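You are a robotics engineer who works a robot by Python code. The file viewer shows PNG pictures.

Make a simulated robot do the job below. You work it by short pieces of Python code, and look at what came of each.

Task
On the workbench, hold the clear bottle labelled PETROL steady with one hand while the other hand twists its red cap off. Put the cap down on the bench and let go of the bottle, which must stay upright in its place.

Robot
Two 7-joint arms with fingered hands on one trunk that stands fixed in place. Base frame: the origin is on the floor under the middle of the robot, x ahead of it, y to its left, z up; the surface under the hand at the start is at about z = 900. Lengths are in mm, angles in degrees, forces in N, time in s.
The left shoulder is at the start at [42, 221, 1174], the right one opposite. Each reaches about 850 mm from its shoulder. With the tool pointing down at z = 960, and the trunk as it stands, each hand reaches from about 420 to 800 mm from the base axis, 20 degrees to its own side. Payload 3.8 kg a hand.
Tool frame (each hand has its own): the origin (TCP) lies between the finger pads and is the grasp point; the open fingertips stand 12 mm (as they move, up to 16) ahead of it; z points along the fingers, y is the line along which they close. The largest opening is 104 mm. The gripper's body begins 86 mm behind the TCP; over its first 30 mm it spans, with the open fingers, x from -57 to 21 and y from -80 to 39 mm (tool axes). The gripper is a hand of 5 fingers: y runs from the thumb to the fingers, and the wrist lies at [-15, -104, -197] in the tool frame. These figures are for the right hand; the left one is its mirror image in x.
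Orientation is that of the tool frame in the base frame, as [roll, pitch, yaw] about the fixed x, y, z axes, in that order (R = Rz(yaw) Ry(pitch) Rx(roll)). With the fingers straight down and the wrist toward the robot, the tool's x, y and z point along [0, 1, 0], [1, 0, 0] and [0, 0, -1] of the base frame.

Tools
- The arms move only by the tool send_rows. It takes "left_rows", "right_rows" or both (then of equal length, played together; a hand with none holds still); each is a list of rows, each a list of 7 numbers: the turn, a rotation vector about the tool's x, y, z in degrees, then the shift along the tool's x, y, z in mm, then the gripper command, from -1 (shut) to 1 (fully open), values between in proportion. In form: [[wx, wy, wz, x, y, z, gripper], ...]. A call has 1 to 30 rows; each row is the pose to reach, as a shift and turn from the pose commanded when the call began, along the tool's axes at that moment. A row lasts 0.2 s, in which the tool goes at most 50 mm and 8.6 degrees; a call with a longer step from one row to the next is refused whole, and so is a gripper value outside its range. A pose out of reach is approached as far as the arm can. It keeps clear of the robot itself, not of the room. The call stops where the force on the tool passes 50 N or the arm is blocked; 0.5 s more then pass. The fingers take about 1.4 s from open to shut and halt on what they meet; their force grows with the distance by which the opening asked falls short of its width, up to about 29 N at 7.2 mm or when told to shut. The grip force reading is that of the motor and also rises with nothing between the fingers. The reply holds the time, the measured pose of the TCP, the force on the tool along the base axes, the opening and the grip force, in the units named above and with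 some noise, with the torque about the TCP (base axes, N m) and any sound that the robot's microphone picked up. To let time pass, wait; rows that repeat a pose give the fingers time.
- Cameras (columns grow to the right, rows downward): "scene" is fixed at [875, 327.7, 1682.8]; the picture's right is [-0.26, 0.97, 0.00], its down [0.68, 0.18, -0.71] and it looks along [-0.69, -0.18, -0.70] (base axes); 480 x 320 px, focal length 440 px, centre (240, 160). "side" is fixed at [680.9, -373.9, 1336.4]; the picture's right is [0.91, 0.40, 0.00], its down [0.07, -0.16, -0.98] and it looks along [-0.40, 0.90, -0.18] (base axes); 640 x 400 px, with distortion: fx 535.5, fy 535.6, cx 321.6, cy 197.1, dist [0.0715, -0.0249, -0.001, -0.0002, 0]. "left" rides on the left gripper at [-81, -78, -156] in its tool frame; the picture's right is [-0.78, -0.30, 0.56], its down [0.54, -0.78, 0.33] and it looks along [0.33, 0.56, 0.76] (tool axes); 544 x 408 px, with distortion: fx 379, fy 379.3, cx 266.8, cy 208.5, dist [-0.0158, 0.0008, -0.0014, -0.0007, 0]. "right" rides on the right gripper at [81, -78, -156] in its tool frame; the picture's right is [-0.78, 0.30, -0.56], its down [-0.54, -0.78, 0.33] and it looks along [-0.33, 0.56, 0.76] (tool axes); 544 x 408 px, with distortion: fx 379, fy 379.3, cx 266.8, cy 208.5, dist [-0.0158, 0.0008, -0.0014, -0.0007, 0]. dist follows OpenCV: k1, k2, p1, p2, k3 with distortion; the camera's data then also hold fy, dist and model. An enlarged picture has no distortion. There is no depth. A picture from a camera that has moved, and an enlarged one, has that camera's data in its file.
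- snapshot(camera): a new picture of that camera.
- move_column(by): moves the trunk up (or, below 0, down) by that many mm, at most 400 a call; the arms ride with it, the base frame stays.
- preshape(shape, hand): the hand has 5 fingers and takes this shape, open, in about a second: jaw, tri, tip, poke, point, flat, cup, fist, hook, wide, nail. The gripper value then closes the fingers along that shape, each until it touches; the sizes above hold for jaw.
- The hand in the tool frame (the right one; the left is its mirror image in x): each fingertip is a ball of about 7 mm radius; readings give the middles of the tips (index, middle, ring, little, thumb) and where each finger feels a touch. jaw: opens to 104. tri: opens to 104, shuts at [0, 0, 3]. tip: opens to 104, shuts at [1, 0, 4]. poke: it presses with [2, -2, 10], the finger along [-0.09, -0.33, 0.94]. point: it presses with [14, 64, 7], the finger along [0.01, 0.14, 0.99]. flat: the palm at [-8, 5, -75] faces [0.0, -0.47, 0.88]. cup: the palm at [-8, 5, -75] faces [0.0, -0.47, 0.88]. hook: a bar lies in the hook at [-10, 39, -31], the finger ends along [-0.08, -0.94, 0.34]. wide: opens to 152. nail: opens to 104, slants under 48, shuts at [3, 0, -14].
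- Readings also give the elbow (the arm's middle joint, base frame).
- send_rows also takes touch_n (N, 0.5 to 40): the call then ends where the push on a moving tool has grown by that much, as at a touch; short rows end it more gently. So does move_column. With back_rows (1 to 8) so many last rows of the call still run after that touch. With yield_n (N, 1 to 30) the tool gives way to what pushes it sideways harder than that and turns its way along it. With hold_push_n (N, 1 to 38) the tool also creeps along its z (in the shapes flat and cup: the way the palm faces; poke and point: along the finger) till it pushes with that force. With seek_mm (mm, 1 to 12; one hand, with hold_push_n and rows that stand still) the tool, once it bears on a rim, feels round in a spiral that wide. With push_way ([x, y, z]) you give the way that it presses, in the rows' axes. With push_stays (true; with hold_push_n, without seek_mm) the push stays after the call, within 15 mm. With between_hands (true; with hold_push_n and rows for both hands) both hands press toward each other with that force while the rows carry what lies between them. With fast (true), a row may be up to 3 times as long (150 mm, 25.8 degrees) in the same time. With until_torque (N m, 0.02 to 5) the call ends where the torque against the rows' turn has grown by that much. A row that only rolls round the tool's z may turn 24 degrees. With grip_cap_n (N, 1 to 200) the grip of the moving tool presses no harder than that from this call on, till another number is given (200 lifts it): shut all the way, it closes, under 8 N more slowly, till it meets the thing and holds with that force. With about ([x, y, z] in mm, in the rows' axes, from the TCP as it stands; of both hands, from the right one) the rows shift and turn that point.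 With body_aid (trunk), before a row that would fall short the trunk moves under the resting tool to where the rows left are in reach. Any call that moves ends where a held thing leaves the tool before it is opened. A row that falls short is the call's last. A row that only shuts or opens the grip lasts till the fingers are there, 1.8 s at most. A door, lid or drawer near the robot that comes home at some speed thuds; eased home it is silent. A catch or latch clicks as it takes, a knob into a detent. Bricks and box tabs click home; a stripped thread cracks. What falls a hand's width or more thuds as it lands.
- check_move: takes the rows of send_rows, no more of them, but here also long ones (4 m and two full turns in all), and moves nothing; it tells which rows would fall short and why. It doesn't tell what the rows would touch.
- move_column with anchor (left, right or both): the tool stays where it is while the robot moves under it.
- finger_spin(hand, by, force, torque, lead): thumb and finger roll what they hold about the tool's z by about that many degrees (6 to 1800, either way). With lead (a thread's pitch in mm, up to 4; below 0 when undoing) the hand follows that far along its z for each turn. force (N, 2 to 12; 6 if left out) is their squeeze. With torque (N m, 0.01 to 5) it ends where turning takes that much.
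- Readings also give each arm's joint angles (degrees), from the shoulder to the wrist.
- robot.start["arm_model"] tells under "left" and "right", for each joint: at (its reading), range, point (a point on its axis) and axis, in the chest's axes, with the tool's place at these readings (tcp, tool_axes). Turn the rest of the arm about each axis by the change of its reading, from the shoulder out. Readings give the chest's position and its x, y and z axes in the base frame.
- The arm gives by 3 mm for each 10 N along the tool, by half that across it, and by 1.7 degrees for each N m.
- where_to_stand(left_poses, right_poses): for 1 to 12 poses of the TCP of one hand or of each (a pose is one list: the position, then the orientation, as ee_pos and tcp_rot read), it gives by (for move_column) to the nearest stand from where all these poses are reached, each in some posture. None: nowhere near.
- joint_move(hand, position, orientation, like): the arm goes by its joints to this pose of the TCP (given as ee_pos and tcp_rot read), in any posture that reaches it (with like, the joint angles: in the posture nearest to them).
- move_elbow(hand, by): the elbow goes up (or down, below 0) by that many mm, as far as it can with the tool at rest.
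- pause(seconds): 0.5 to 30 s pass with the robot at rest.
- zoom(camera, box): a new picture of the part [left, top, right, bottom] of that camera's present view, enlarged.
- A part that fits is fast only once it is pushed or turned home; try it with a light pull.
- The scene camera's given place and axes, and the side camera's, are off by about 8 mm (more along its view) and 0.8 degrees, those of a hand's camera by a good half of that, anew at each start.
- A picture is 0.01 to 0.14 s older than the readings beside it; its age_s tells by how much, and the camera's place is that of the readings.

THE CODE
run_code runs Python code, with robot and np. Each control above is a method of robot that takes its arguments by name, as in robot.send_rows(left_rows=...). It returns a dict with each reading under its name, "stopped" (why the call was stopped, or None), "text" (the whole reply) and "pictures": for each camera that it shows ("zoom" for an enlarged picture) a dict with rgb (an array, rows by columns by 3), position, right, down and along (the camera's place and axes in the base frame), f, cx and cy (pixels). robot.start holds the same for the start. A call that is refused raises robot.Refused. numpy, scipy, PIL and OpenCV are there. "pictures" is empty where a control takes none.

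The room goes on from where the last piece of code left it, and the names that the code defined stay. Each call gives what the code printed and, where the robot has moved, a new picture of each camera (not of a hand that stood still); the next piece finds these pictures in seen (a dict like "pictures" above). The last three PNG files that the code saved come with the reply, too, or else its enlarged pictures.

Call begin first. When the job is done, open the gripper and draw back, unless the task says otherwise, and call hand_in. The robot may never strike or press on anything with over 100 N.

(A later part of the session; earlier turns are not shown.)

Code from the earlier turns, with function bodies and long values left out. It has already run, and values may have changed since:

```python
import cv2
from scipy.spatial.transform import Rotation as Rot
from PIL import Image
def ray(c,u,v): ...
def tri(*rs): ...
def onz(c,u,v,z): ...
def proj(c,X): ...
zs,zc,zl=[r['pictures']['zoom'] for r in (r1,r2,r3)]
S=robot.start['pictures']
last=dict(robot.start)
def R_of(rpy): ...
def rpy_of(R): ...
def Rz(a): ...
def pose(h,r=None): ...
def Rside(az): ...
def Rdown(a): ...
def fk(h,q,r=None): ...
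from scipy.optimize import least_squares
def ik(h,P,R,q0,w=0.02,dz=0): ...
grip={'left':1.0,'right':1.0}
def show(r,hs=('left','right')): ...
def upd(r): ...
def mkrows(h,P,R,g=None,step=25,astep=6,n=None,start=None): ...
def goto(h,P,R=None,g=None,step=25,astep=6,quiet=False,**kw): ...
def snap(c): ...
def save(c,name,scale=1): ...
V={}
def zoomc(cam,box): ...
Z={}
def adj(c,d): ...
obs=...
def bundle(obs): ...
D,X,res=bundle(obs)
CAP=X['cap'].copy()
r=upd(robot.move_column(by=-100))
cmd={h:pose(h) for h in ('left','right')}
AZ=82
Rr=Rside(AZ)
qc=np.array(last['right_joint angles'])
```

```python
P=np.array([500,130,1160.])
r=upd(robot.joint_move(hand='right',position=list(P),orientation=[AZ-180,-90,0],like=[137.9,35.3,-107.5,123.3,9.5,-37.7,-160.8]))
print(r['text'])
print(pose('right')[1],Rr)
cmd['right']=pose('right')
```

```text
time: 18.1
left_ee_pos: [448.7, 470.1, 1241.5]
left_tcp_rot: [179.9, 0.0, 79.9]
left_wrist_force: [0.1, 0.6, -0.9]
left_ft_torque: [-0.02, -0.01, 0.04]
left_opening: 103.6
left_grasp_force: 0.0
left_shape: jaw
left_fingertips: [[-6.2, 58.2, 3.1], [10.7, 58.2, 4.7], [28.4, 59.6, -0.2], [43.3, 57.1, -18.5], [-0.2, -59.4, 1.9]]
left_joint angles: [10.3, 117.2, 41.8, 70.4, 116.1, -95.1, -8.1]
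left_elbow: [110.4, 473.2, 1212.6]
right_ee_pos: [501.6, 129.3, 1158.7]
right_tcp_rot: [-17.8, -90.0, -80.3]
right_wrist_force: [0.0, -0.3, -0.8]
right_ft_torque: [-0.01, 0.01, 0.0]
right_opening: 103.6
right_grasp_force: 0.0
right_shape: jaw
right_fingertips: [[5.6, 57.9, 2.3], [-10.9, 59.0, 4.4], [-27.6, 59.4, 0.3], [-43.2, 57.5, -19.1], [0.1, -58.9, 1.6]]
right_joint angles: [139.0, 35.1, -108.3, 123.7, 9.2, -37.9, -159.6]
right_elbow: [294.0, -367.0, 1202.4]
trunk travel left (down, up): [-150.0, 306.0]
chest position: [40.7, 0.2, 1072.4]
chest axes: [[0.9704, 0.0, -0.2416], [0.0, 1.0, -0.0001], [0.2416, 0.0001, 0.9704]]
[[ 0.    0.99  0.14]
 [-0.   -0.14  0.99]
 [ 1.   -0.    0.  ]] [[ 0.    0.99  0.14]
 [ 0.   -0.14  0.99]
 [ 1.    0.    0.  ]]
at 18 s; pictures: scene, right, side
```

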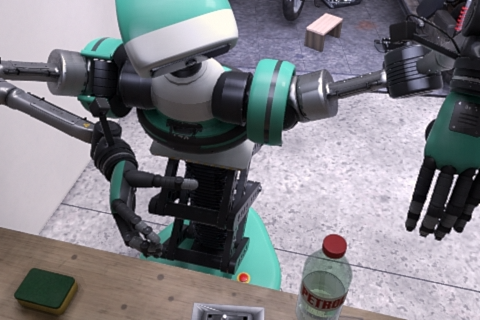

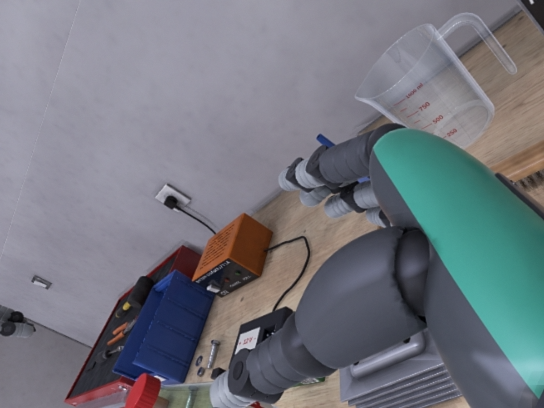

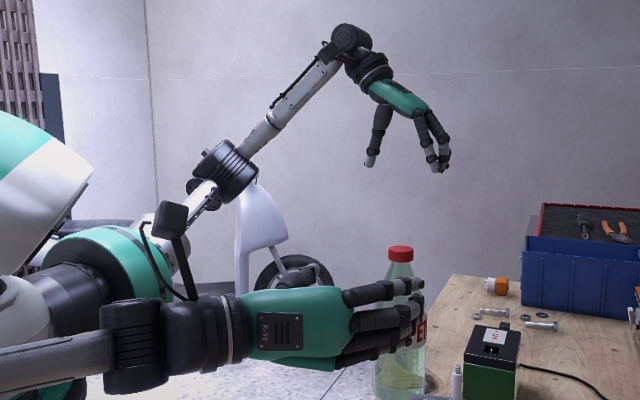

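```python
B=np.array([CAP[0],CAP[1],1015.])
P1=B-Rr[:,2]*110+[0,0,60];P2=B-Rr[:,2]*90;P3=B+Rr[:,2]*10
rows=[mkrows('right',p,Rr,n=1)[0] for p in (P1,P2,P3)]
print(robot.check_move(right_rows=rows)['text'])
r=goto('right',P1,Rr,step=20)
r=goto('right',P2,Rr,step=12,touch_n=6)
print(r['right_elbow'],r['chest position'])
```

```text
every row is in reach
right fingertips at the last pose, as now bent (base frame): [[531.0, 379.0, 1022.0], [532.0, 380.0, 1005.0], [532.0, 376.0, 988.0], [527.0, 357.0, 973.0], [415.0, 394.0, 1016.0]]
t 20.4 stopped None
  right [455.3, 264.0, 1074.7] [-5.2, -89.9, -92.7] F [-0.2, 0.3, -1.0] T [-0.01, -0.03, 0.0] open 103.6 gf 0.2 q [132.4, 4.7, -110.3, 113.2, 3.5, -57.5, -149.0]
t 23.2 stopped None
  right [460.3, 285.6, 1016.1] [-17.8, -90.0, -80.2] F [0.0, -0.5, -0.2] T [-0.03, 0.03, 0.01] open 103.6 gf 0.0 q [125.0, -1.6, -114.6, 107.7, -3.8, -60.7, -146.0]
[354.2, -186.6, 1154.8] [40.0, 0.0, 1072.4]
at 23 s; pictures: scene, right, side
```

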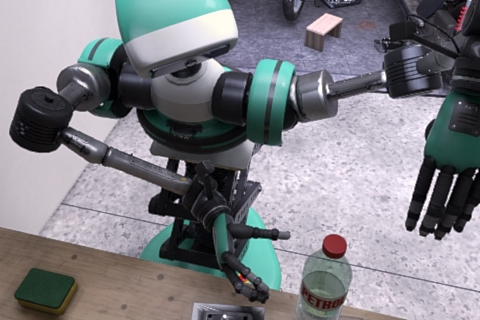

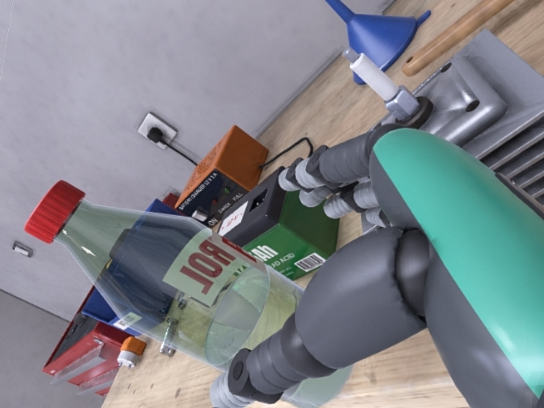

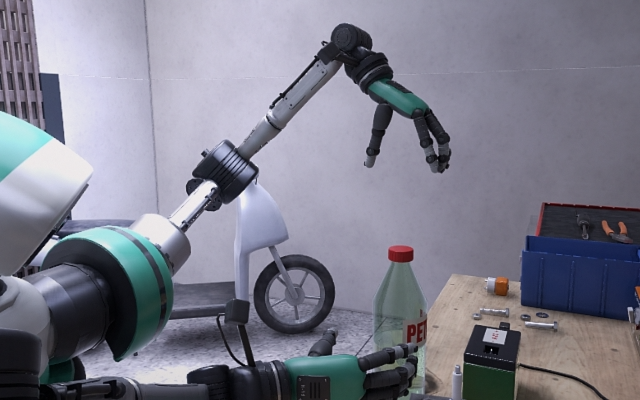

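```python
from PIL import ImageDraw
def circ(c,r,z,n=48):
    t=np.linspace(0,2*np.pi,n);return np.stack([c[0]+r*np.cos(t),c[1]+r*np.sin(t),np.full(n,z)],1)
def tips(h):
    P,R=pose(h);return P+np.array(last[h+'_fingertips'])@R.T
def overlay(c,cn,name,curves=(),pts=(),scale=2):
    ca=adj(c,D[cn]);im=Image.fromarray(np.asarray(c['rgb']).astype(np.uint8));im=im.resize((im.width*scale,im.height*scale),Image.LANCZOS);d=ImageDraw.Draw(im)
    for cv in curves:
        uv=(proj(ca,cv)+0.5)*scale;d.line([tuple(p) for p in uv],fill=(255,255,0),width=1)
    for p in pts:
        u,v=(proj(ca,p)[0]+0.5)*scale;d.ellipse([u-3,v-3,u+3,v+3],outline=(0,255,255))
    im.save(name)
mod=[circ(CAP,18,CAP[2]),circ(CAP,18,CAP[2]-16),circ(CAP,40,1040),circ(CAP,40,1015),circ(CAP,40,900)]
V['r1']=snap('right');overlay(V['r1'],'right','o1.png',mod,tips('right'))
z=zoomc('scene',[200,200,380,320]);overlay(z,'scene','o2.png',mod,tips('right'))
z=zoomc('side',[260,230,520,400]);overlay(z,'side','o3.png',mod,tips('right'))
```

```text
at 23 s; pictures: o1.png, o2.png, o3.png
```

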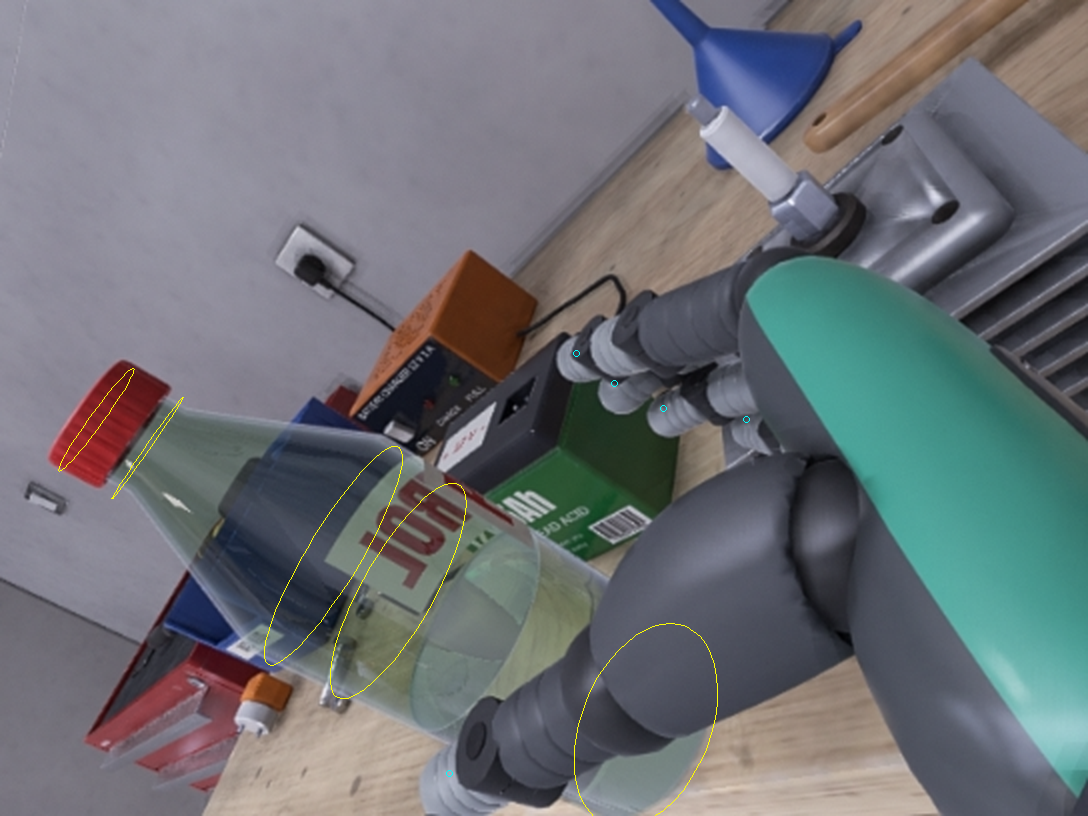

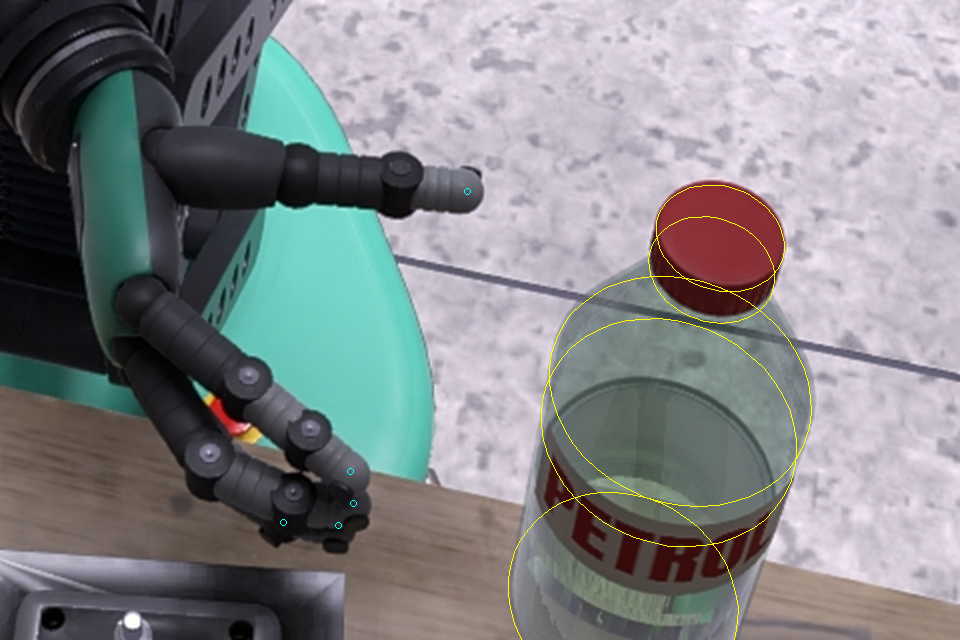

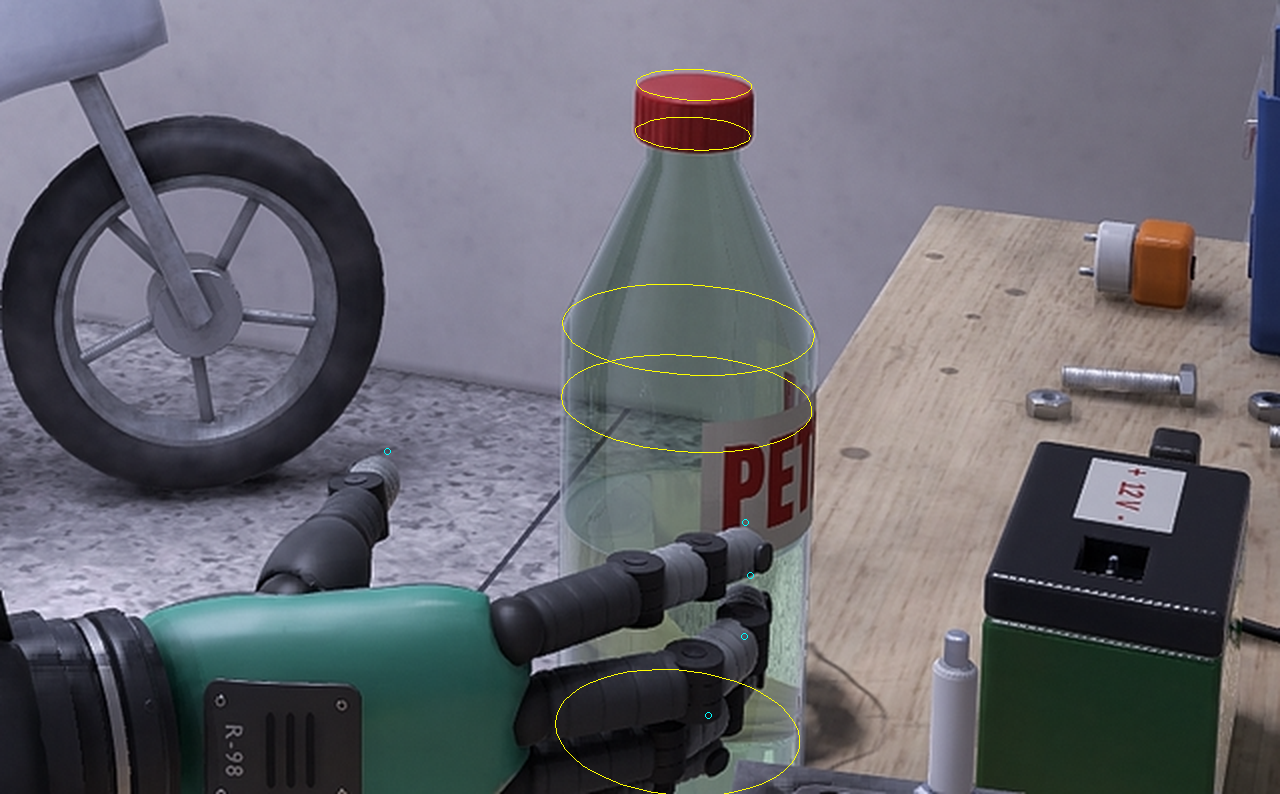

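```python
zside1=z
known=[('side',z,190,236.5,tips('right')[4]),('side',z,370.5,273.5,tips('right')[0]),
 ('right',V['r1'],288.5,178,tips('right')[0]),('right',V['r1'],334.5,207,tips('right')[2]),('right',V['r1'],225.5,390.5,tips('right')[4])]
zsc1=zoomc('scene',[200,200,380,320])
known+=[('scene',zsc1,231,95,tips('right')[4]),('scene',zsc1,174.5,235,tips('right')[0])]
obs+=[('cap','right',V['r1'],43,206.5),('plug','right',V['r1'],346.5,50.5)]
def bundle(obs,known):
    names=sorted({o[0] for o in obs});cams=['left','right','side','scene']
    X0=[tri(*[ray(o[2],o[3],o[4]) for o in obs if o[0]==n])[0] for n in names]
    sig={'left':[3,3,3,.3,.3,.3],'right':[3,3,3,.3,.3,.3],'side':[5,5,8,.5,.5,.5],'scene':[5,5,8,.5,.5,.5]}
    def f(x):
        D={c:x[6*i:6*i+6] for i,c in enumerate(cams)};X=x[24:].reshape(-1,3);res=[]
        for n,cn,c,u,v in obs:
            res+=list((proj(adj(c,D[cn]),X[names.index(n)])[0]-[u,v])/(c['f']/379*1.0))
        for cn,c,u,v,Pk in known:
            res+=list((proj(adj(c,D[cn]),Pk)[0]-[u,v])/(c['f']/379*(1.0 if cn in('side','scene') else 2.5)))
        for c in cams: res+=list(D[c]/sig[c])
        return np.array(res)
    s=least_squares(f,np.r_[np.zeros(24),np.ravel(X0)],loss='soft_l1')
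    return {c:s.x[6*i:6*i+6] for i,c in enumerate(cams)},dict(zip(names,s.x[24:].reshape(-1,3))),s.fun[:2*(len(obs)+len(known))].reshape(-1,2)
D,X,res=bundle(obs,known);print(D,X['cap']);print(res[:6].tolist(),res[-9:])
CAP=X['cap'].copy()
B=np.array([CAP[0],CAP[1],1018.])
r=goto('right',B-Rr[:,2]*45,Rr,step=10,touch_n=3)
r=goto('right',B+Rr[:,2]*5,Rr,step=8,touch_n=3)
print(r['text'])
mod=[circ(CAP,18,CAP[2]),circ(CAP,18,CAP[2]-16),circ(CAP,40,1018)]
z=zoomc('scene',[260,220,410,320]);overlay(z,'scene','o2.png',mod,tips('right'))
z=zoomc('side',[300,230,520,400]);overlay(z,'side','o3.png',mod,tips('right'))
z=zoomc('left',[370,150,544,320]);overlay(z,'left','o1.png',mod,tips('right'))
```

```text
{'left': array([-3.91, -1.01, -4.86, -0.06, -0.54,  0.16]), 'right': array([-1.42,  3.13,  0.07, -0.15, -0.15, -0.11]), 'side': array([-0.34, -1.38,  4.19,  0.12, -0.18, -0.06]), 'scene': array([ 1.47,  1.94, -3.26, -0.7 ,  0.25, -0.06])} [ 474.32  373.16 1125.12]
[[-0.14445799464762168, 0.1542683366077926], [0.7439697698784826, -0.7421158633116816], [0.09434634708456996, -0.720524273172243], [-0.08563501655674993, 0.28368043217171696], [-0.2985196013855098, 0.11907578014047186], [0.07645267948508125, -0.5405143837080358]] [[-0.26  0.44]
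 [ 0.34  0.1 ]
 [ 0.18 -0.08]
 [ 0.29 -0.1 ]
 [ 0.2   0.13]
 [-0.77 -0.52]
 [ 0.06 -0.6 ]
 [ 0.36  0.41]
 [-0.29  0.34]]
t 25.4 stopped None
  right [466.8, 330.0, 1018.3] [65.3, -89.9, -163.2] F [0.0, -0.5, 0.3] T [-0.03, -0.03, -0.01] open 103.6 gf 0.0 q [116.3, -6.6, -108.2, 97.4, -3.6, -57.6, -155.3]
t 28.1 stopped None
  right [473.8, 378.8, 1019.2] [65.3, -89.9, -163.2] F [-0.4, 0.3, 0.6] T [0.0, -0.01, 0.01] open 103.6 gf 0.1 q [102.7, -12.8, -98.5, 84.9, -6.9, -53.2, -169.7]
time: 28.1
left_ee_pos: [448.9, 470.1, 1241.4]
left_tcp_rot: [179.9, 0.0, 79.9]
left_wrist_force: [0.0, 0.0, 0.2]
left_ft_torque: [-0.01, 0.02, 0.01]
left_opening: 103.6
left_grasp_force: 0.1
left_shape: jaw
left_fingertips: [[-6.2, 58.2, 3.1], [10.7, 58.2, 4.7], [28.4, 59.6, -0.2], [43.3, 57.1, -18.5], [-0.2, -59.4, 1.9]]
left_joint angles: [10.4, 117.3, 41.9, 70.3, 116.1, -95.3, -8.1]
left_elbow: [112.5, 471.8, 1212.4]
right_ee_pos: [473.8, 378.8, 1019.2]
right_tcp_rot: [65.3, -89.9, -163.2]
right_wrist_force: [-0.4, 0.3, 0.6]
right_ft_torque: [0.0, -0.01, 0.01]
right_opening: 103.6
right_grasp_force: 0.1
right_shape: jaw
right_fingertips: [[5.6, 57.9, 2.3], [-10.9, 59.0, 4.4], [-27.6, 59.4, 0.3], [-43.2, 57.5, -19.1], [0.1, -58.9, 1.6]]
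right_joint angles: [102.7, -12.8, -98.5, 84.9, -6.9, -53.2, -169.7]
right_elbow: [356.6, -130.2, 1052.4]
right joints allow a turn about the tool's z of: [70.0, -150.0]
trunk travel left (down, up): [-150.0, 306.0]
chest position: [40.2, 0.0, 1072.2]
chest axes: [[0.97, -0.0001, -0.243], [0.0, 1.0, -0.0002], [0.243, 0.0002, 0.97]]
at 28 s; pictures: scene, right, side, o2.png, o3.png, o1.png
```

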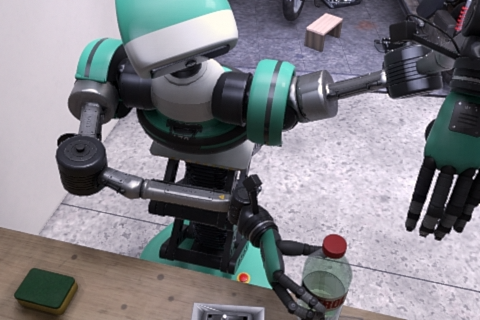

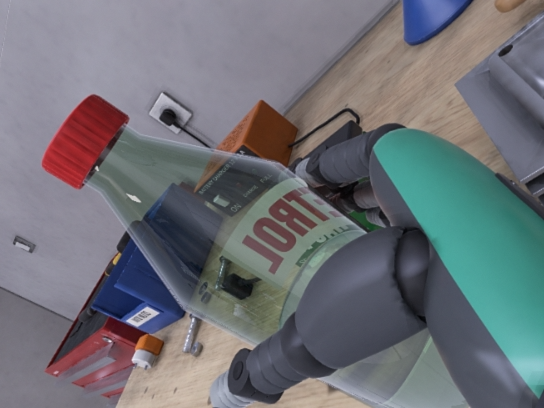

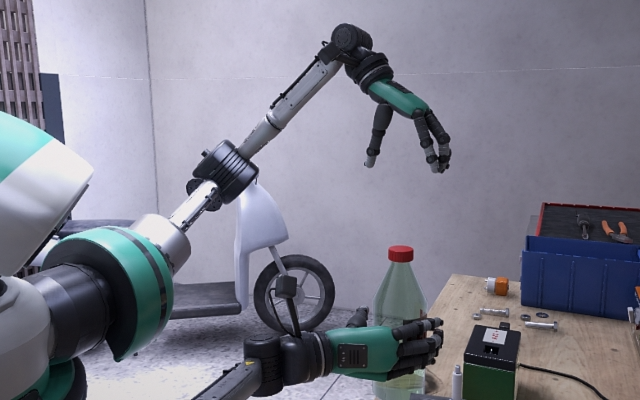

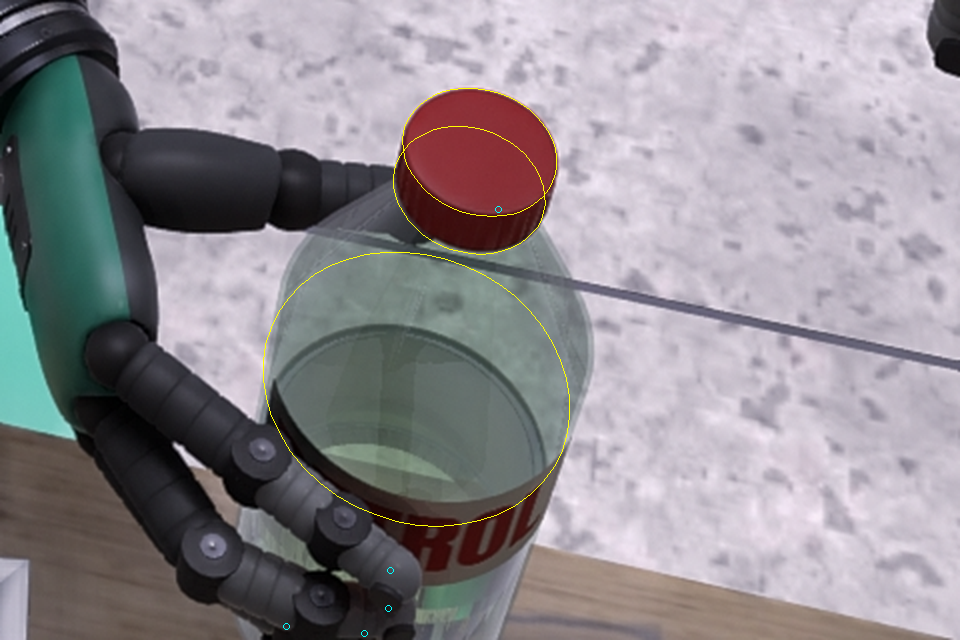

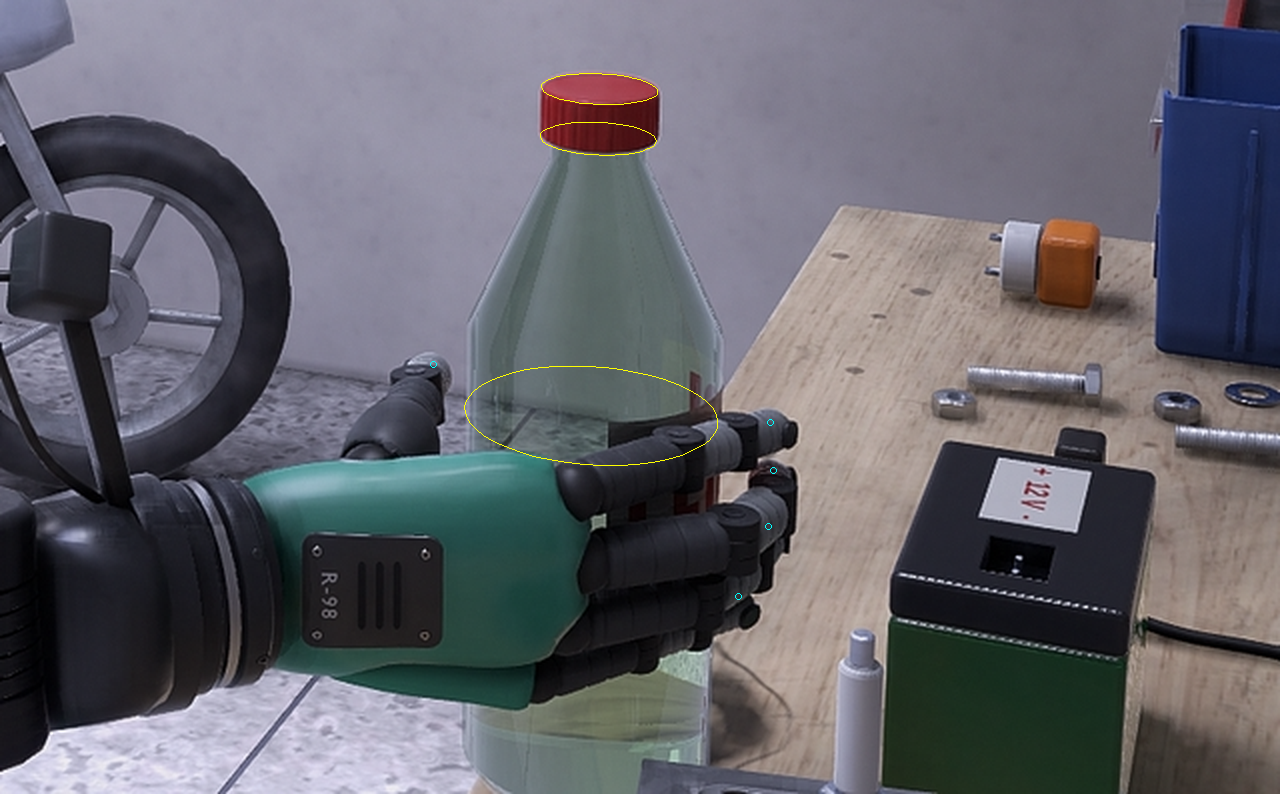

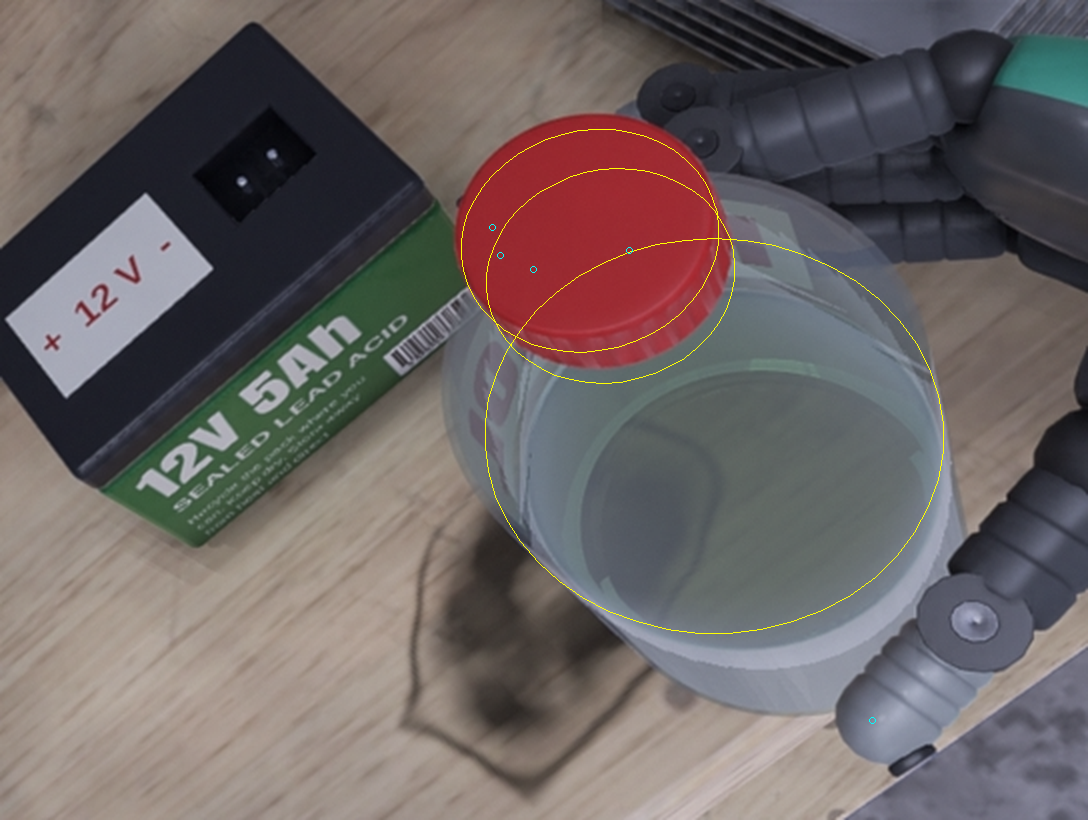

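```python
def gcmd(h,g,n=2,**kw):
    r=upd(robot.send_rows(**{h+'_rows':[[0,0,0,0,0,0,float(g)]]*n},**kw));grip[h]=g
    return r
def touch(r,h): return {k:v for k,v in r.items() if k.startswith(h) and ('touch' in k or 'feel' in k or 'mean' in k)}
def redc(c):
    a=np.asarray(c['rgb']).astype(int);m=((a[...,0]>1.6*a[...,1])&(a[...,0]>70)&(a[...,0]>1.5*a[...,2])).astype(np.uint8)
    n,l,st,ce=cv2.connectedComponentsWithStats(m);i=1+np.argmax(st[1:,4]);return ce[i],st[i]
def capview():
    a=zoomc('side',[370,230,440,275]);b=zoomc('scene',[305,225,365,265])
    return np.round(np.r_[redc(a)[0]/a['f']*790,redc(b)[0]/b['f']*660],1)
cv0=capview();print(cv0)
for o in (92,87,83,79):
    r=gcmd('right',o/52-1,3)
    print(o,r['right_opening'],r['right_grasp_force'],r['right_wrist_force'],touch(r,'right'),r['right_fingertips'],capview()-cv0)
```

```text
[46.1 34.6 45.3 28.5]
92 92.8 0.0 [0.2, 1.2, 0.6] {'right_mean force': [-0.08, -0.02, 0.34]} [[5.7, 53.3, 3.6], [-11.6, 53.1, 3.6], [-26.2, 54.1, 0.0], [-43.3, 54.3, -17.0], [-0.5, -53.3, 3.3]] [0.1 0.  0.  0. ]
87 84.6 0.0 [-0.8, 0.2, 1.0] {'right_mean force': [0.14, 0.03, -0.13]} [[5.9, 49.8, 3.3], [-11.4, 50.7, 3.3], [-27.6, 50.3, 0.7], [-42.9, 51.9, -15.9], [0.0, -50.9, 3.2]] [0.1 0.  0.  0. ]
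83 82.0 0.1 [0.2, -0.3, 0.0] {'right_mean force': [-0.13, 0.13, 0.06]} [[6.4, 49.0, 4.3], [-11.2, 48.9, 3.6], [-27.1, 48.6, 0.3], [-43.4, 49.8, -14.8], [0.0, -50.9, 3.2]] [0.1 0.  0.  0. ]
79 80.6 0.0 [0.4, -0.2, -0.3] {'right_mean force': [0.6, 0.15, 0.04], 'right_touch': [[6.9, 42.2, -6.0], None, None, None, None]} [[5.9, 46.4, 4.1], [-10.7, 46.7, 4.1], [-26.8, 47.3, -0.6], [-43.0, 48.2, -13.6], [-0.4, -47.7, 2.8]] [-0.1  0.   0.  -0.1]
at 32 s; pictures: scene, right, side, 061_zoom.png, 063_zoom.png, 064_zoom.png
```

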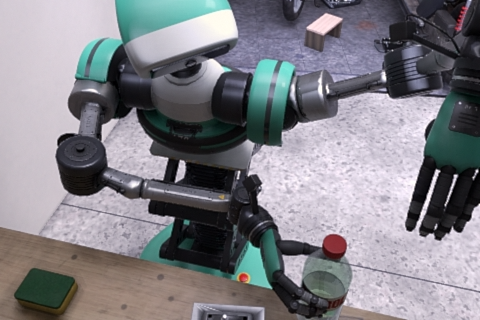

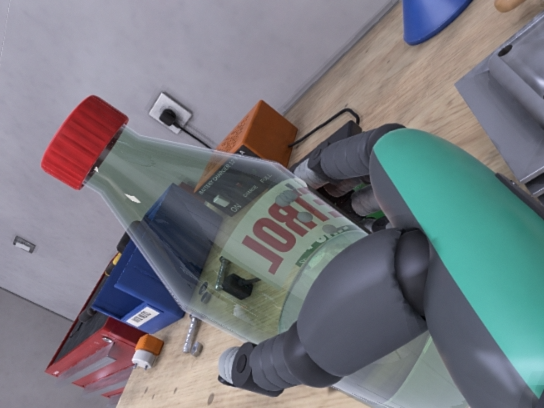

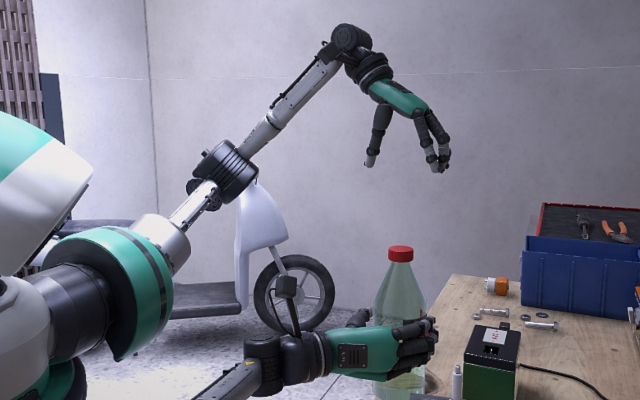

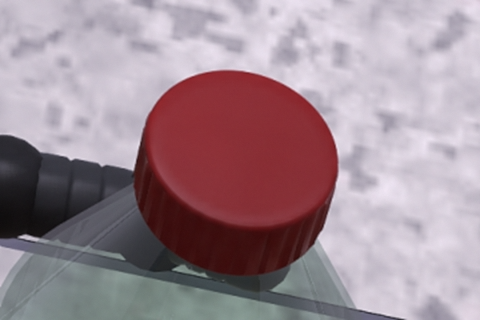

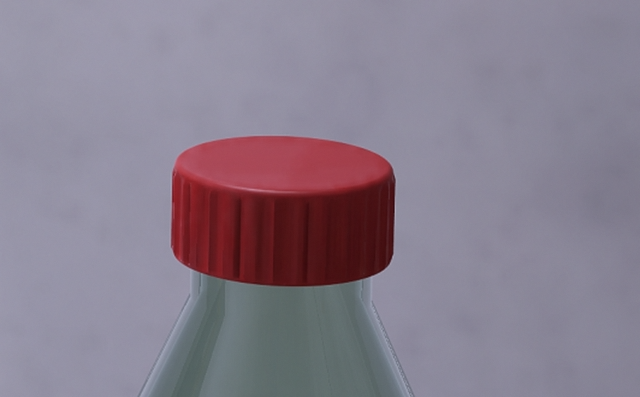

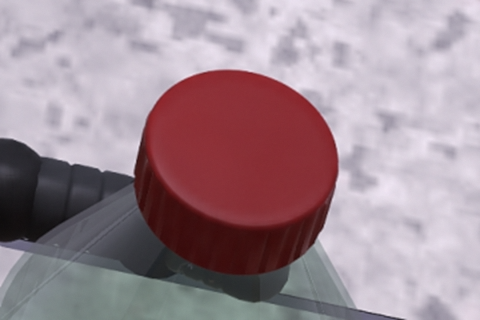

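```python
r=goto('right',cmd['right'][0]+Rr[:,1]*1.5,Rr)
for o in (75,70,0):
    r=gcmd('right',o/52-1,4)
    print(o,r['right_opening'],r['right_grasp_force'],r['right_wrist_force'],r['right_ft_torque'],touch(r,'right'),r['right_fingertips'],capview()-cv0)
show(r)
z=zoomc('side',[300,230,520,400]);save(z,'o3.png')
```

```text
t 32.5 stopped None
  right [474.4, 378.7, 1018.0] [-17.8, -90.0, -80.2] F [1.1, 0.3, -1.1] T [-0.01, 0.03, 0.0] open 80.2 gf 0.1 q [102.6, -12.8, -98.5, 84.5, -7.0, -52.9, -169.5]
75 75.6 6.4 [0.4, 0.9, 0.5] [-0.09, -0.2, 0.01] {'right_mean force': [0.73, -0.22, -0.1], 'right_touch': [[5.9, 37.7, 0.3], [-11.0, 36.4, 3.6], [-27.2, 37.2, -0.7], [-43.3, 34.4, -22.5], [0.6, -39.5, -1.9]]} [[6.3, 42.9, 4.0], [-11.4, 42.3, 3.8], [-27.4, 42.6, -0.7], [-43.6, 42.5, -12.1], [1.1, -45.7, 3.5]] [-1.6 -0.4  0.4 -1.3]
70 70.9 5.5 [0.6, 0.4, 0.8] [0.0, -0.04, 0.0] {'right_mean force': [0.37, 0.15, -0.15], 'right_touch': [[6.1, 38.8, 0.5], [-10.9, 37.0, 2.2], [-28.1, 38.6, -1.2], [-43.2, 34.5, -23.0], [1.0, -40.7, -4.1]]} [[6.3, 42.9, 4.0], [-11.4, 42.3, 3.8], [-28.1, 42.8, -0.6], [-41.9, 43.0, -12.8], [0.1, -43.8, 2.9]] [-2.3 -0.3 -1.2 -2.1]
0 67.8 29.0 [-0.2, -0.5, 0.4] [-0.1, -0.15, 0.0] {'right_mean force': [0.63, 0.07, 0.01], 'right_touch': [[6.3, 38.8, 1.3], [-10.5, 38.4, 2.1], [-26.9, 39.0, -1.1], [-43.4, 35.3, -20.2], [1.2, -38.3, -4.0]]} [[6.3, 42.9, 4.0], [-11.4, 42.3, 3.8], [-27.8, 43.0, -0.6], [-43.2, 43.2, -12.8], [0.4, -41.9, 2.7]] [-0.4  0.  -2.2 -0.8]
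t 37.4 stopped None
  left [448.8, 470.2, 1241.4] [179.9, 0.0, 79.9] F [0.3, -0.3, -0.5] T [-0.01, 0.01, -0.04] open 103.6 gf 0.0 q [10.4, 117.3, 41.9, 70.3, 116.1, -95.2, -8.1]
  right [473.5, 378.5, 1018.0] [123.2, -89.7, 138.9] F [-0.2, -0.5, 0.4] T [-0.1, -0.15, 0.0] open 67.8 gf 29.0 q [102.8, -12.7, -98.6, 84.8, -7.0, -53.1, -169.7]
at 37 s; pictures: scene, right, side, o3.png
```

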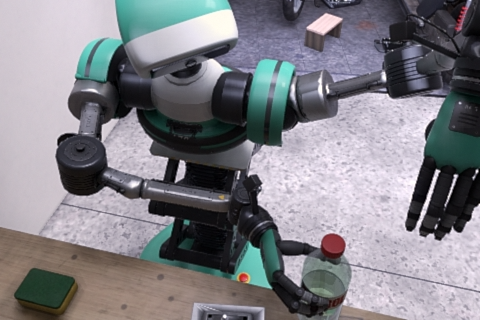

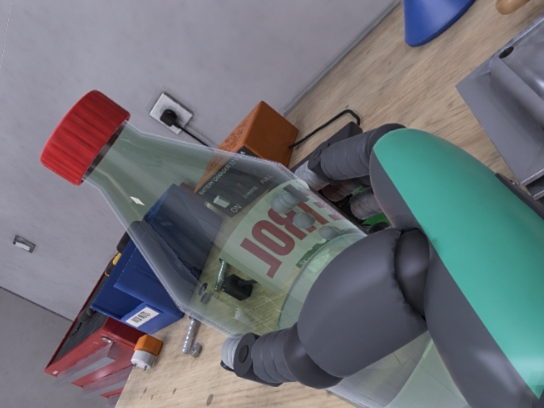

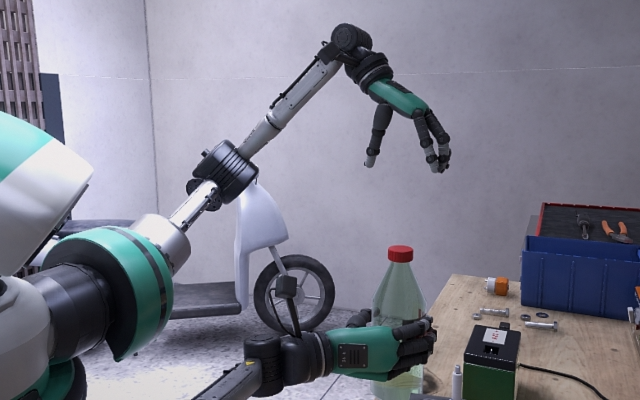

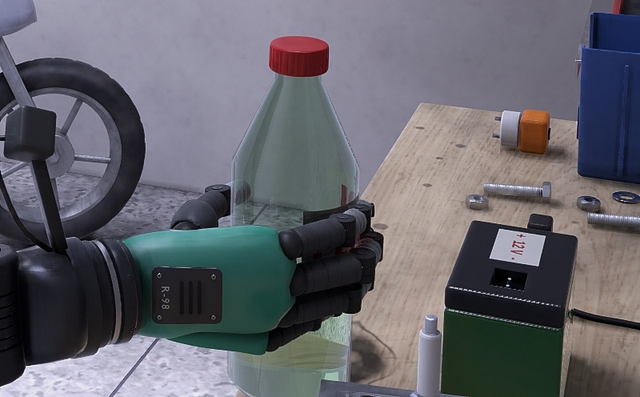

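```python
cv1=capview()
CAP=np.array([474.8,371.0,1125.])
r=upd(robot.preshape(shape='tri',hand='left'));print(r['left_fingertips'],r['left_opening'])
q=last['left_joint angles']
for a in range(-90,121,30):
    q_,e=ik('left',CAP-[0,0,5],Rdown(a),q);print(a,q_,round(e,1),fk('left',q_)[2][3])
cmd['left']=pose('left')
r=goto('left',[CAP[0],CAP[1],1200],Rdown(-60))
r=goto('left',[CAP[0],CAP[1],1160],Rdown(-60),g=64/52-1,step=10,touch_n=4)
print(r['text'])
mod=[circ(CAP,18,CAP[2]),circ(CAP,18,CAP[2]-16)]
V['l1']=snap('left');overlay(V['l1'],'left','o1.png',mod,tips('left'))
zsc2=zoomc('scene',[280,180,400,270]);overlay(zsc2,'scene','o2.png',mod,tips('left'))
zs2=zoomc('side',[330,180,470,280]);overlay(zs2,'side','o3.png',mod,tips('left'))
```

```text
[[-8.8, 57.7, 2.6], [9.0, 58.9, 4.4], [25.5, -6.4, -51.5], [36.2, -9.2, -57.3], [-0.2, -59.4, 1.9]] 102.2
-90 [ -20.94  119.45   53.85   68.46  146.56 -105.36  -74.24] 0.0 [ 187.22  463.53 1187.59]
-60 [ -6.39 110.7   45.72  83.19 136.12 -89.58 -44.93] 0.0 [ 140.99  486.68 1170.97]
-30 [  6.24 104.84  39.78  96.64 117.83 -82.05 -10.48] 0.0 [ 113.84  498.42 1152.02]
0 [ 11.86 105.3   37.   106.15 100.51 -83.72  25.05] 0.0 [ 105.88  497.96 1156.16]
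30 [ 12.25 114.63  33.7  109.47  93.01 -89.52  58.06] 0.0 [ 107.58  479.58 1198.71]
60 [  9.26 130.    29.16 105.64  97.39 -95.74  86.62] 0.0 [ 121.02  435.4  1258.86]
90 [   4.43  147.     21.75   95.75  111.07 -100.81  108.66] 0.0 [ 147.72  370.81 1305.73]
120 [  -5.67  147.     26.89   85.01  116.26 -115.    132.9 ] 10.3 [ 188.62  368.78 1291.48]
t 40.7 stopped None
  left [474.7, 368.7, 1198.2] [179.8, 0.2, 29.8] F [0.1, 0.3, 0.4] T [0.02, -0.01, 0.0] open 102.2 gf 0.1 q [-8.6, 121.4, 51.4, 67.9, 141.6, -98.1, -45.4]
t 42.7 stopped None
  left [473.2, 370.9, 1158.1] [-180.0, 0.2, 30.0] F [0.5, 0.2, 0.9] T [-0.01, 0.0, 0.01] open 62.6 gf 0.0 q [-7.7, 115.2, 49.6, 76.7, 138.4, -93.9, -44.5]
time: 42.7
left_ee_pos: [473.2, 370.9, 1158.1]
left_tcp_rot: [-180.0, 0.2, 30.0]
left_wrist_force: [0.5, 0.2, 0.9]
left_ft_torque: [-0.01, 0.0, 0.01]
left_opening: 62.6
left_grasp_force: 0.0
left_shape: tri
left_fingertips: [[-8.5, 39.2, 3.7], [8.6, 38.3, 4.2], [25.1, -6.8, -55.6], [36.8, -8.2, -61.4], [0.7, -39.9, 3.0]]
left_joint angles: [-7.7, 115.2, 49.6, 76.7, 138.4, -93.9, -44.5]
left_elbow: [152.3, 475.3, 1191.9]
right_ee_pos: [473.1, 378.7, 1018.1]
right_tcp_rot: [136.4, -89.8, 125.7]
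right_wrist_force: [0.3, 0.8, -0.2]
right_ft_torque: [-0.07, -0.05, -0.02]
right_opening: 67.9
right_grasp_force: 28.6
right_shape: jaw
right_fingertips: [[4.8, 41.6, 4.5], [-11.4, 42.3, 3.8], [-27.8, 43.0, -0.6], [-42.1, 42.8, -13.3], [0.2, -41.6, 2.7]]
right_touch: [[6.2, 39.2, 0.1], [-11.1, 38.5, 2.5], [-26.4, 39.0, -1.1], [-43.2, 34.3, -21.2], [0.4, -39.0, -4.3]]
right_joint angles: [102.8, -12.8, -98.5, 84.8, -6.8, -53.1, -169.7]
right_elbow: [355.5, -128.9, 1053.9]
left joints allow a turn about the tool's z of: [40.0, -160.0]
trunk travel left (down, up): [-150.0, 306.0]
chest position: [40.0, 0.1, 1072.2]
chest axes: [[0.9701, -0.0001, -0.2428], [0.0, 1.0, -0.0003], [0.2428, 0.0003, 0.9701]]
at 43 s; pictures: scene, left, side, o1.png, o2.png, o3.png
```

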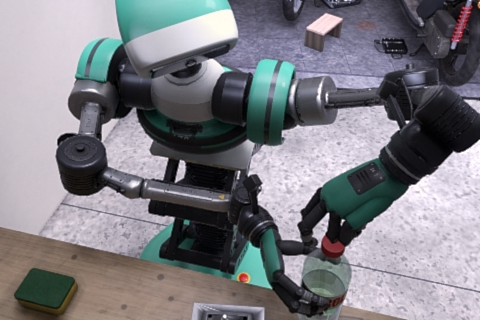

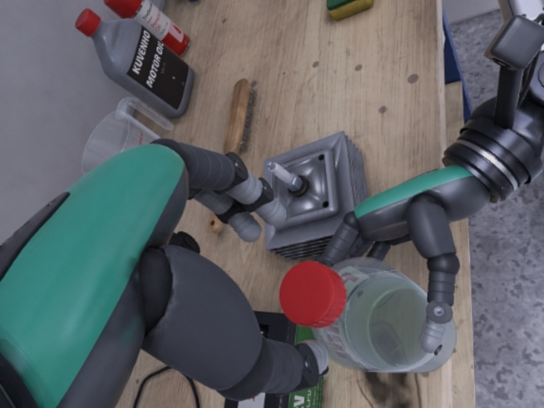

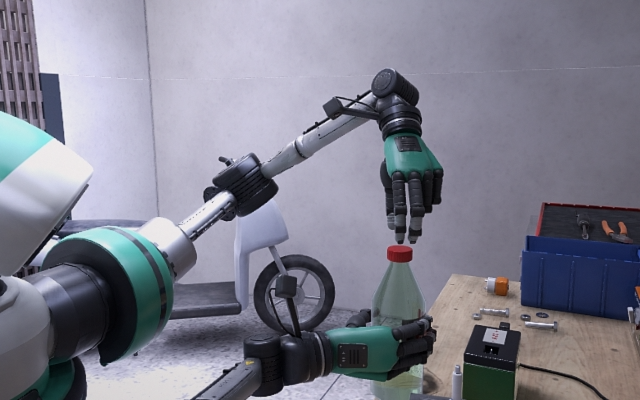

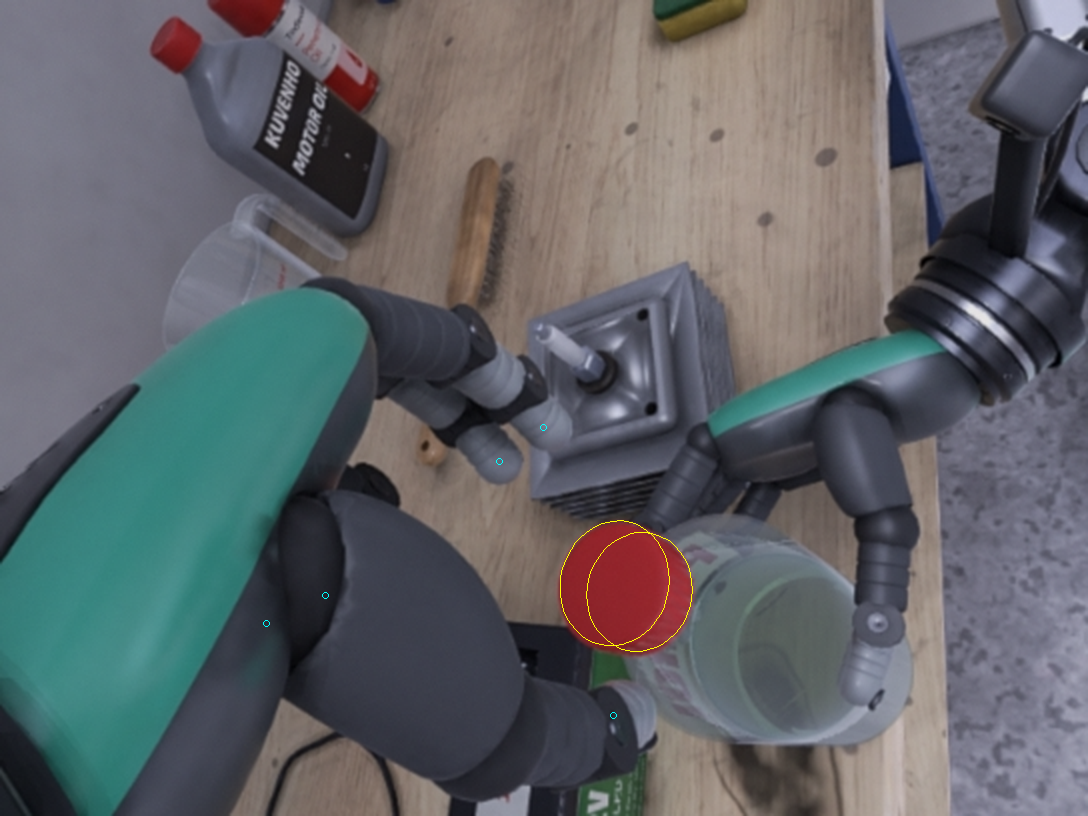

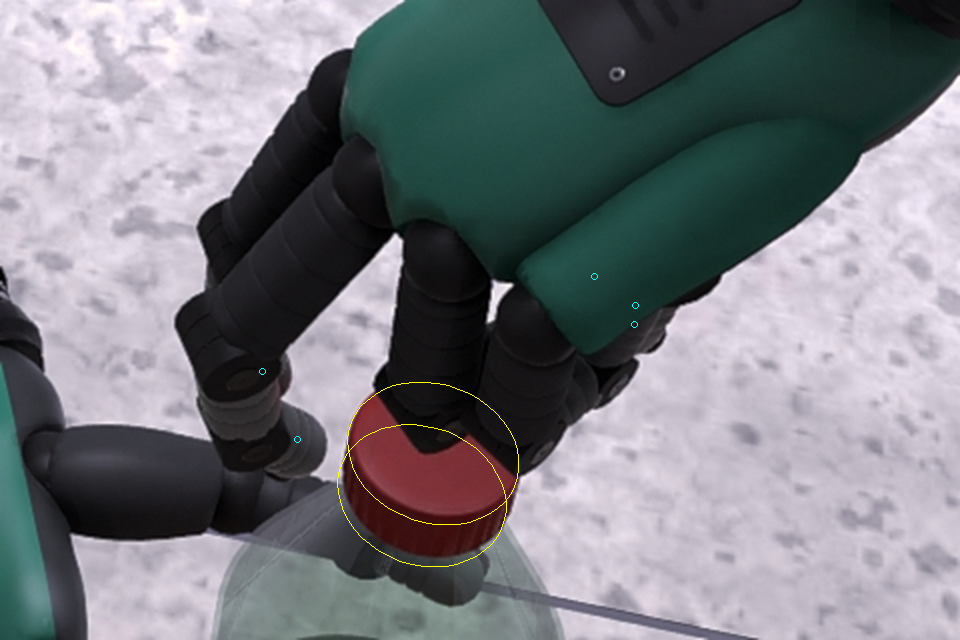

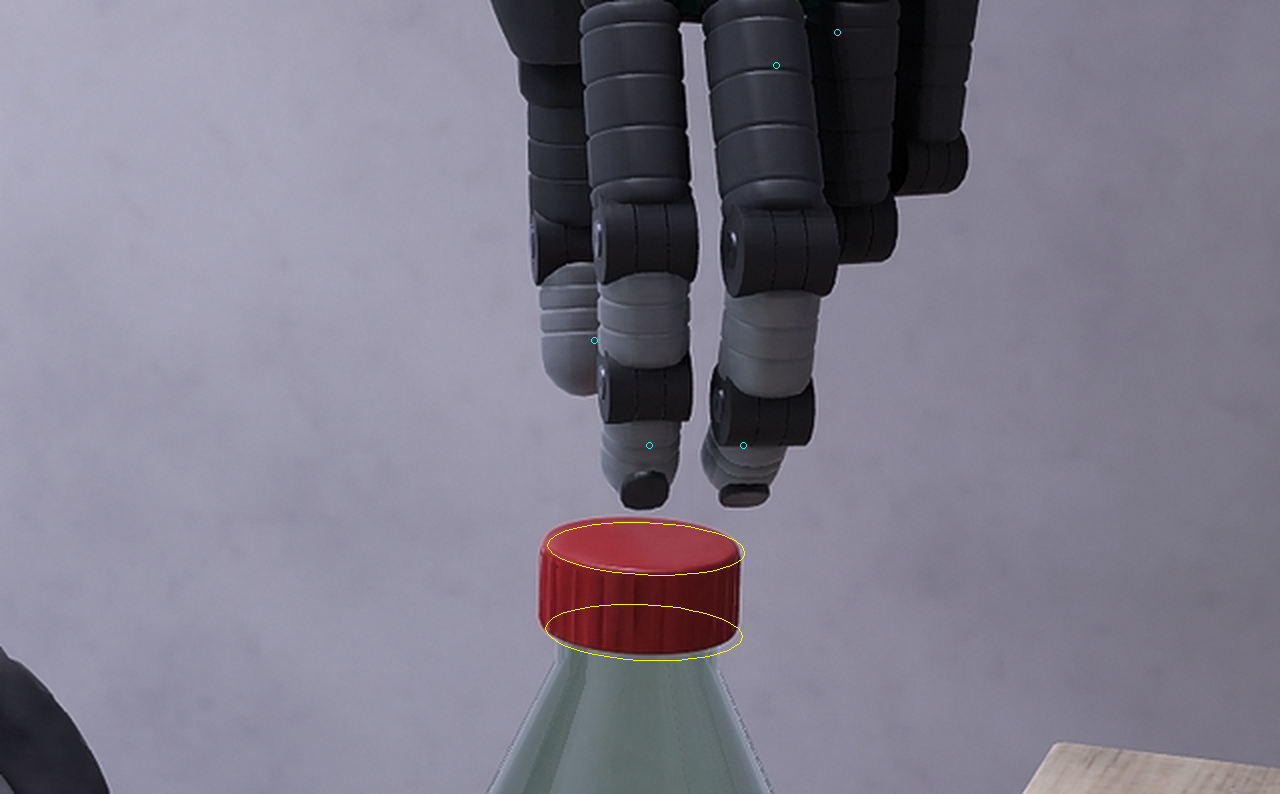

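```python
CAP=np.array([474.0,370.5,1126.])
r=goto('left',[CAP[0]+1,CAP[1],1122.5],Rdown(-60),step=8,touch_n=3)
for o in (46,41,37,33):
    r=gcmd('left',o/52-1,3)
    print(o,r['left_opening'],r['left_grasp_force'],r['left_ee_pos'],touch(r,'left'),r['right_mean force'] if 'right_mean force' in r else r['right_wrist_force'],r['left_fingertips'])
mod=[circ(CAP,18,CAP[2]),circ(CAP,18,CAP[2]-16)]
z=zoomc('left',[220,220,370,340]);overlay(z,'left','o1.png',mod,tips('left'))
z=zoomc('side',[350,210,450,280]);overlay(z,'side','o3.png',mod,tips('left'))
```

```text
t 44.8 stopped None
  left [473.4, 369.1, 1121.5] [179.9, 0.2, 30.0] F [0.2, 0.0, -0.5] T [0.01, -0.01, -0.02] open 62.6 gf 0.0 q [-7.7, 110.5, 47.9, 83.1, 135.7, -90.2, -44.1]
46 45.2 0.1 [473.7, 369.3, 1121.1] {'left_mean force': [0.0, 0.2, -0.09]} [-0.34, 0.0, 0.01] [[-7.7, 30.0, 3.4], [8.4, 30.8, 3.9], [25.1, -6.8, -55.6], [36.6, -8.4, -61.9], [0.4, -32.7, 3.1]]
41 40.5 0.2 [473.6, 369.3, 1121.1] {'left_mean force': [0.17, 0.13, 0.19]} [-0.02, -0.25, 0.0] [[-8.3, 27.1, 4.3], [9.6, 28.4, 3.9], [25.1, -6.8, -55.6], [37.5, -8.6, -60.9], [0.3, -29.7, 2.9]]
37 36.2 0.0 [473.8, 369.3, 1121.1] {'left_mean force': [0.01, 0.5, -0.11]} [0.53, -0.48, -0.07] [[-8.0, 24.7, 3.8], [8.5, 25.2, 3.9], [25.1, -6.8, -55.6], [36.5, -8.3, -62.1], [-0.2, -27.9, 4.4]]
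33 33.3 2.6 [473.6, 369.4, 1121.2] {'left_mean force': [-0.61, 1.14, 0.09], 'left_touch': [None, [6.6, 17.9, 3.1], None, None, [0.9, -17.0, 3.7]]} [0.98, -1.53, 0.13] [[-8.8, 24.2, 3.2], [7.5, 24.1, 4.4], [24.8, -6.7, -61.8], [36.3, -7.0, -66.9], [0.5, -23.6, 2.6]]
at 50 s; pictures: scene, left, side, o1.png, o3.png
```

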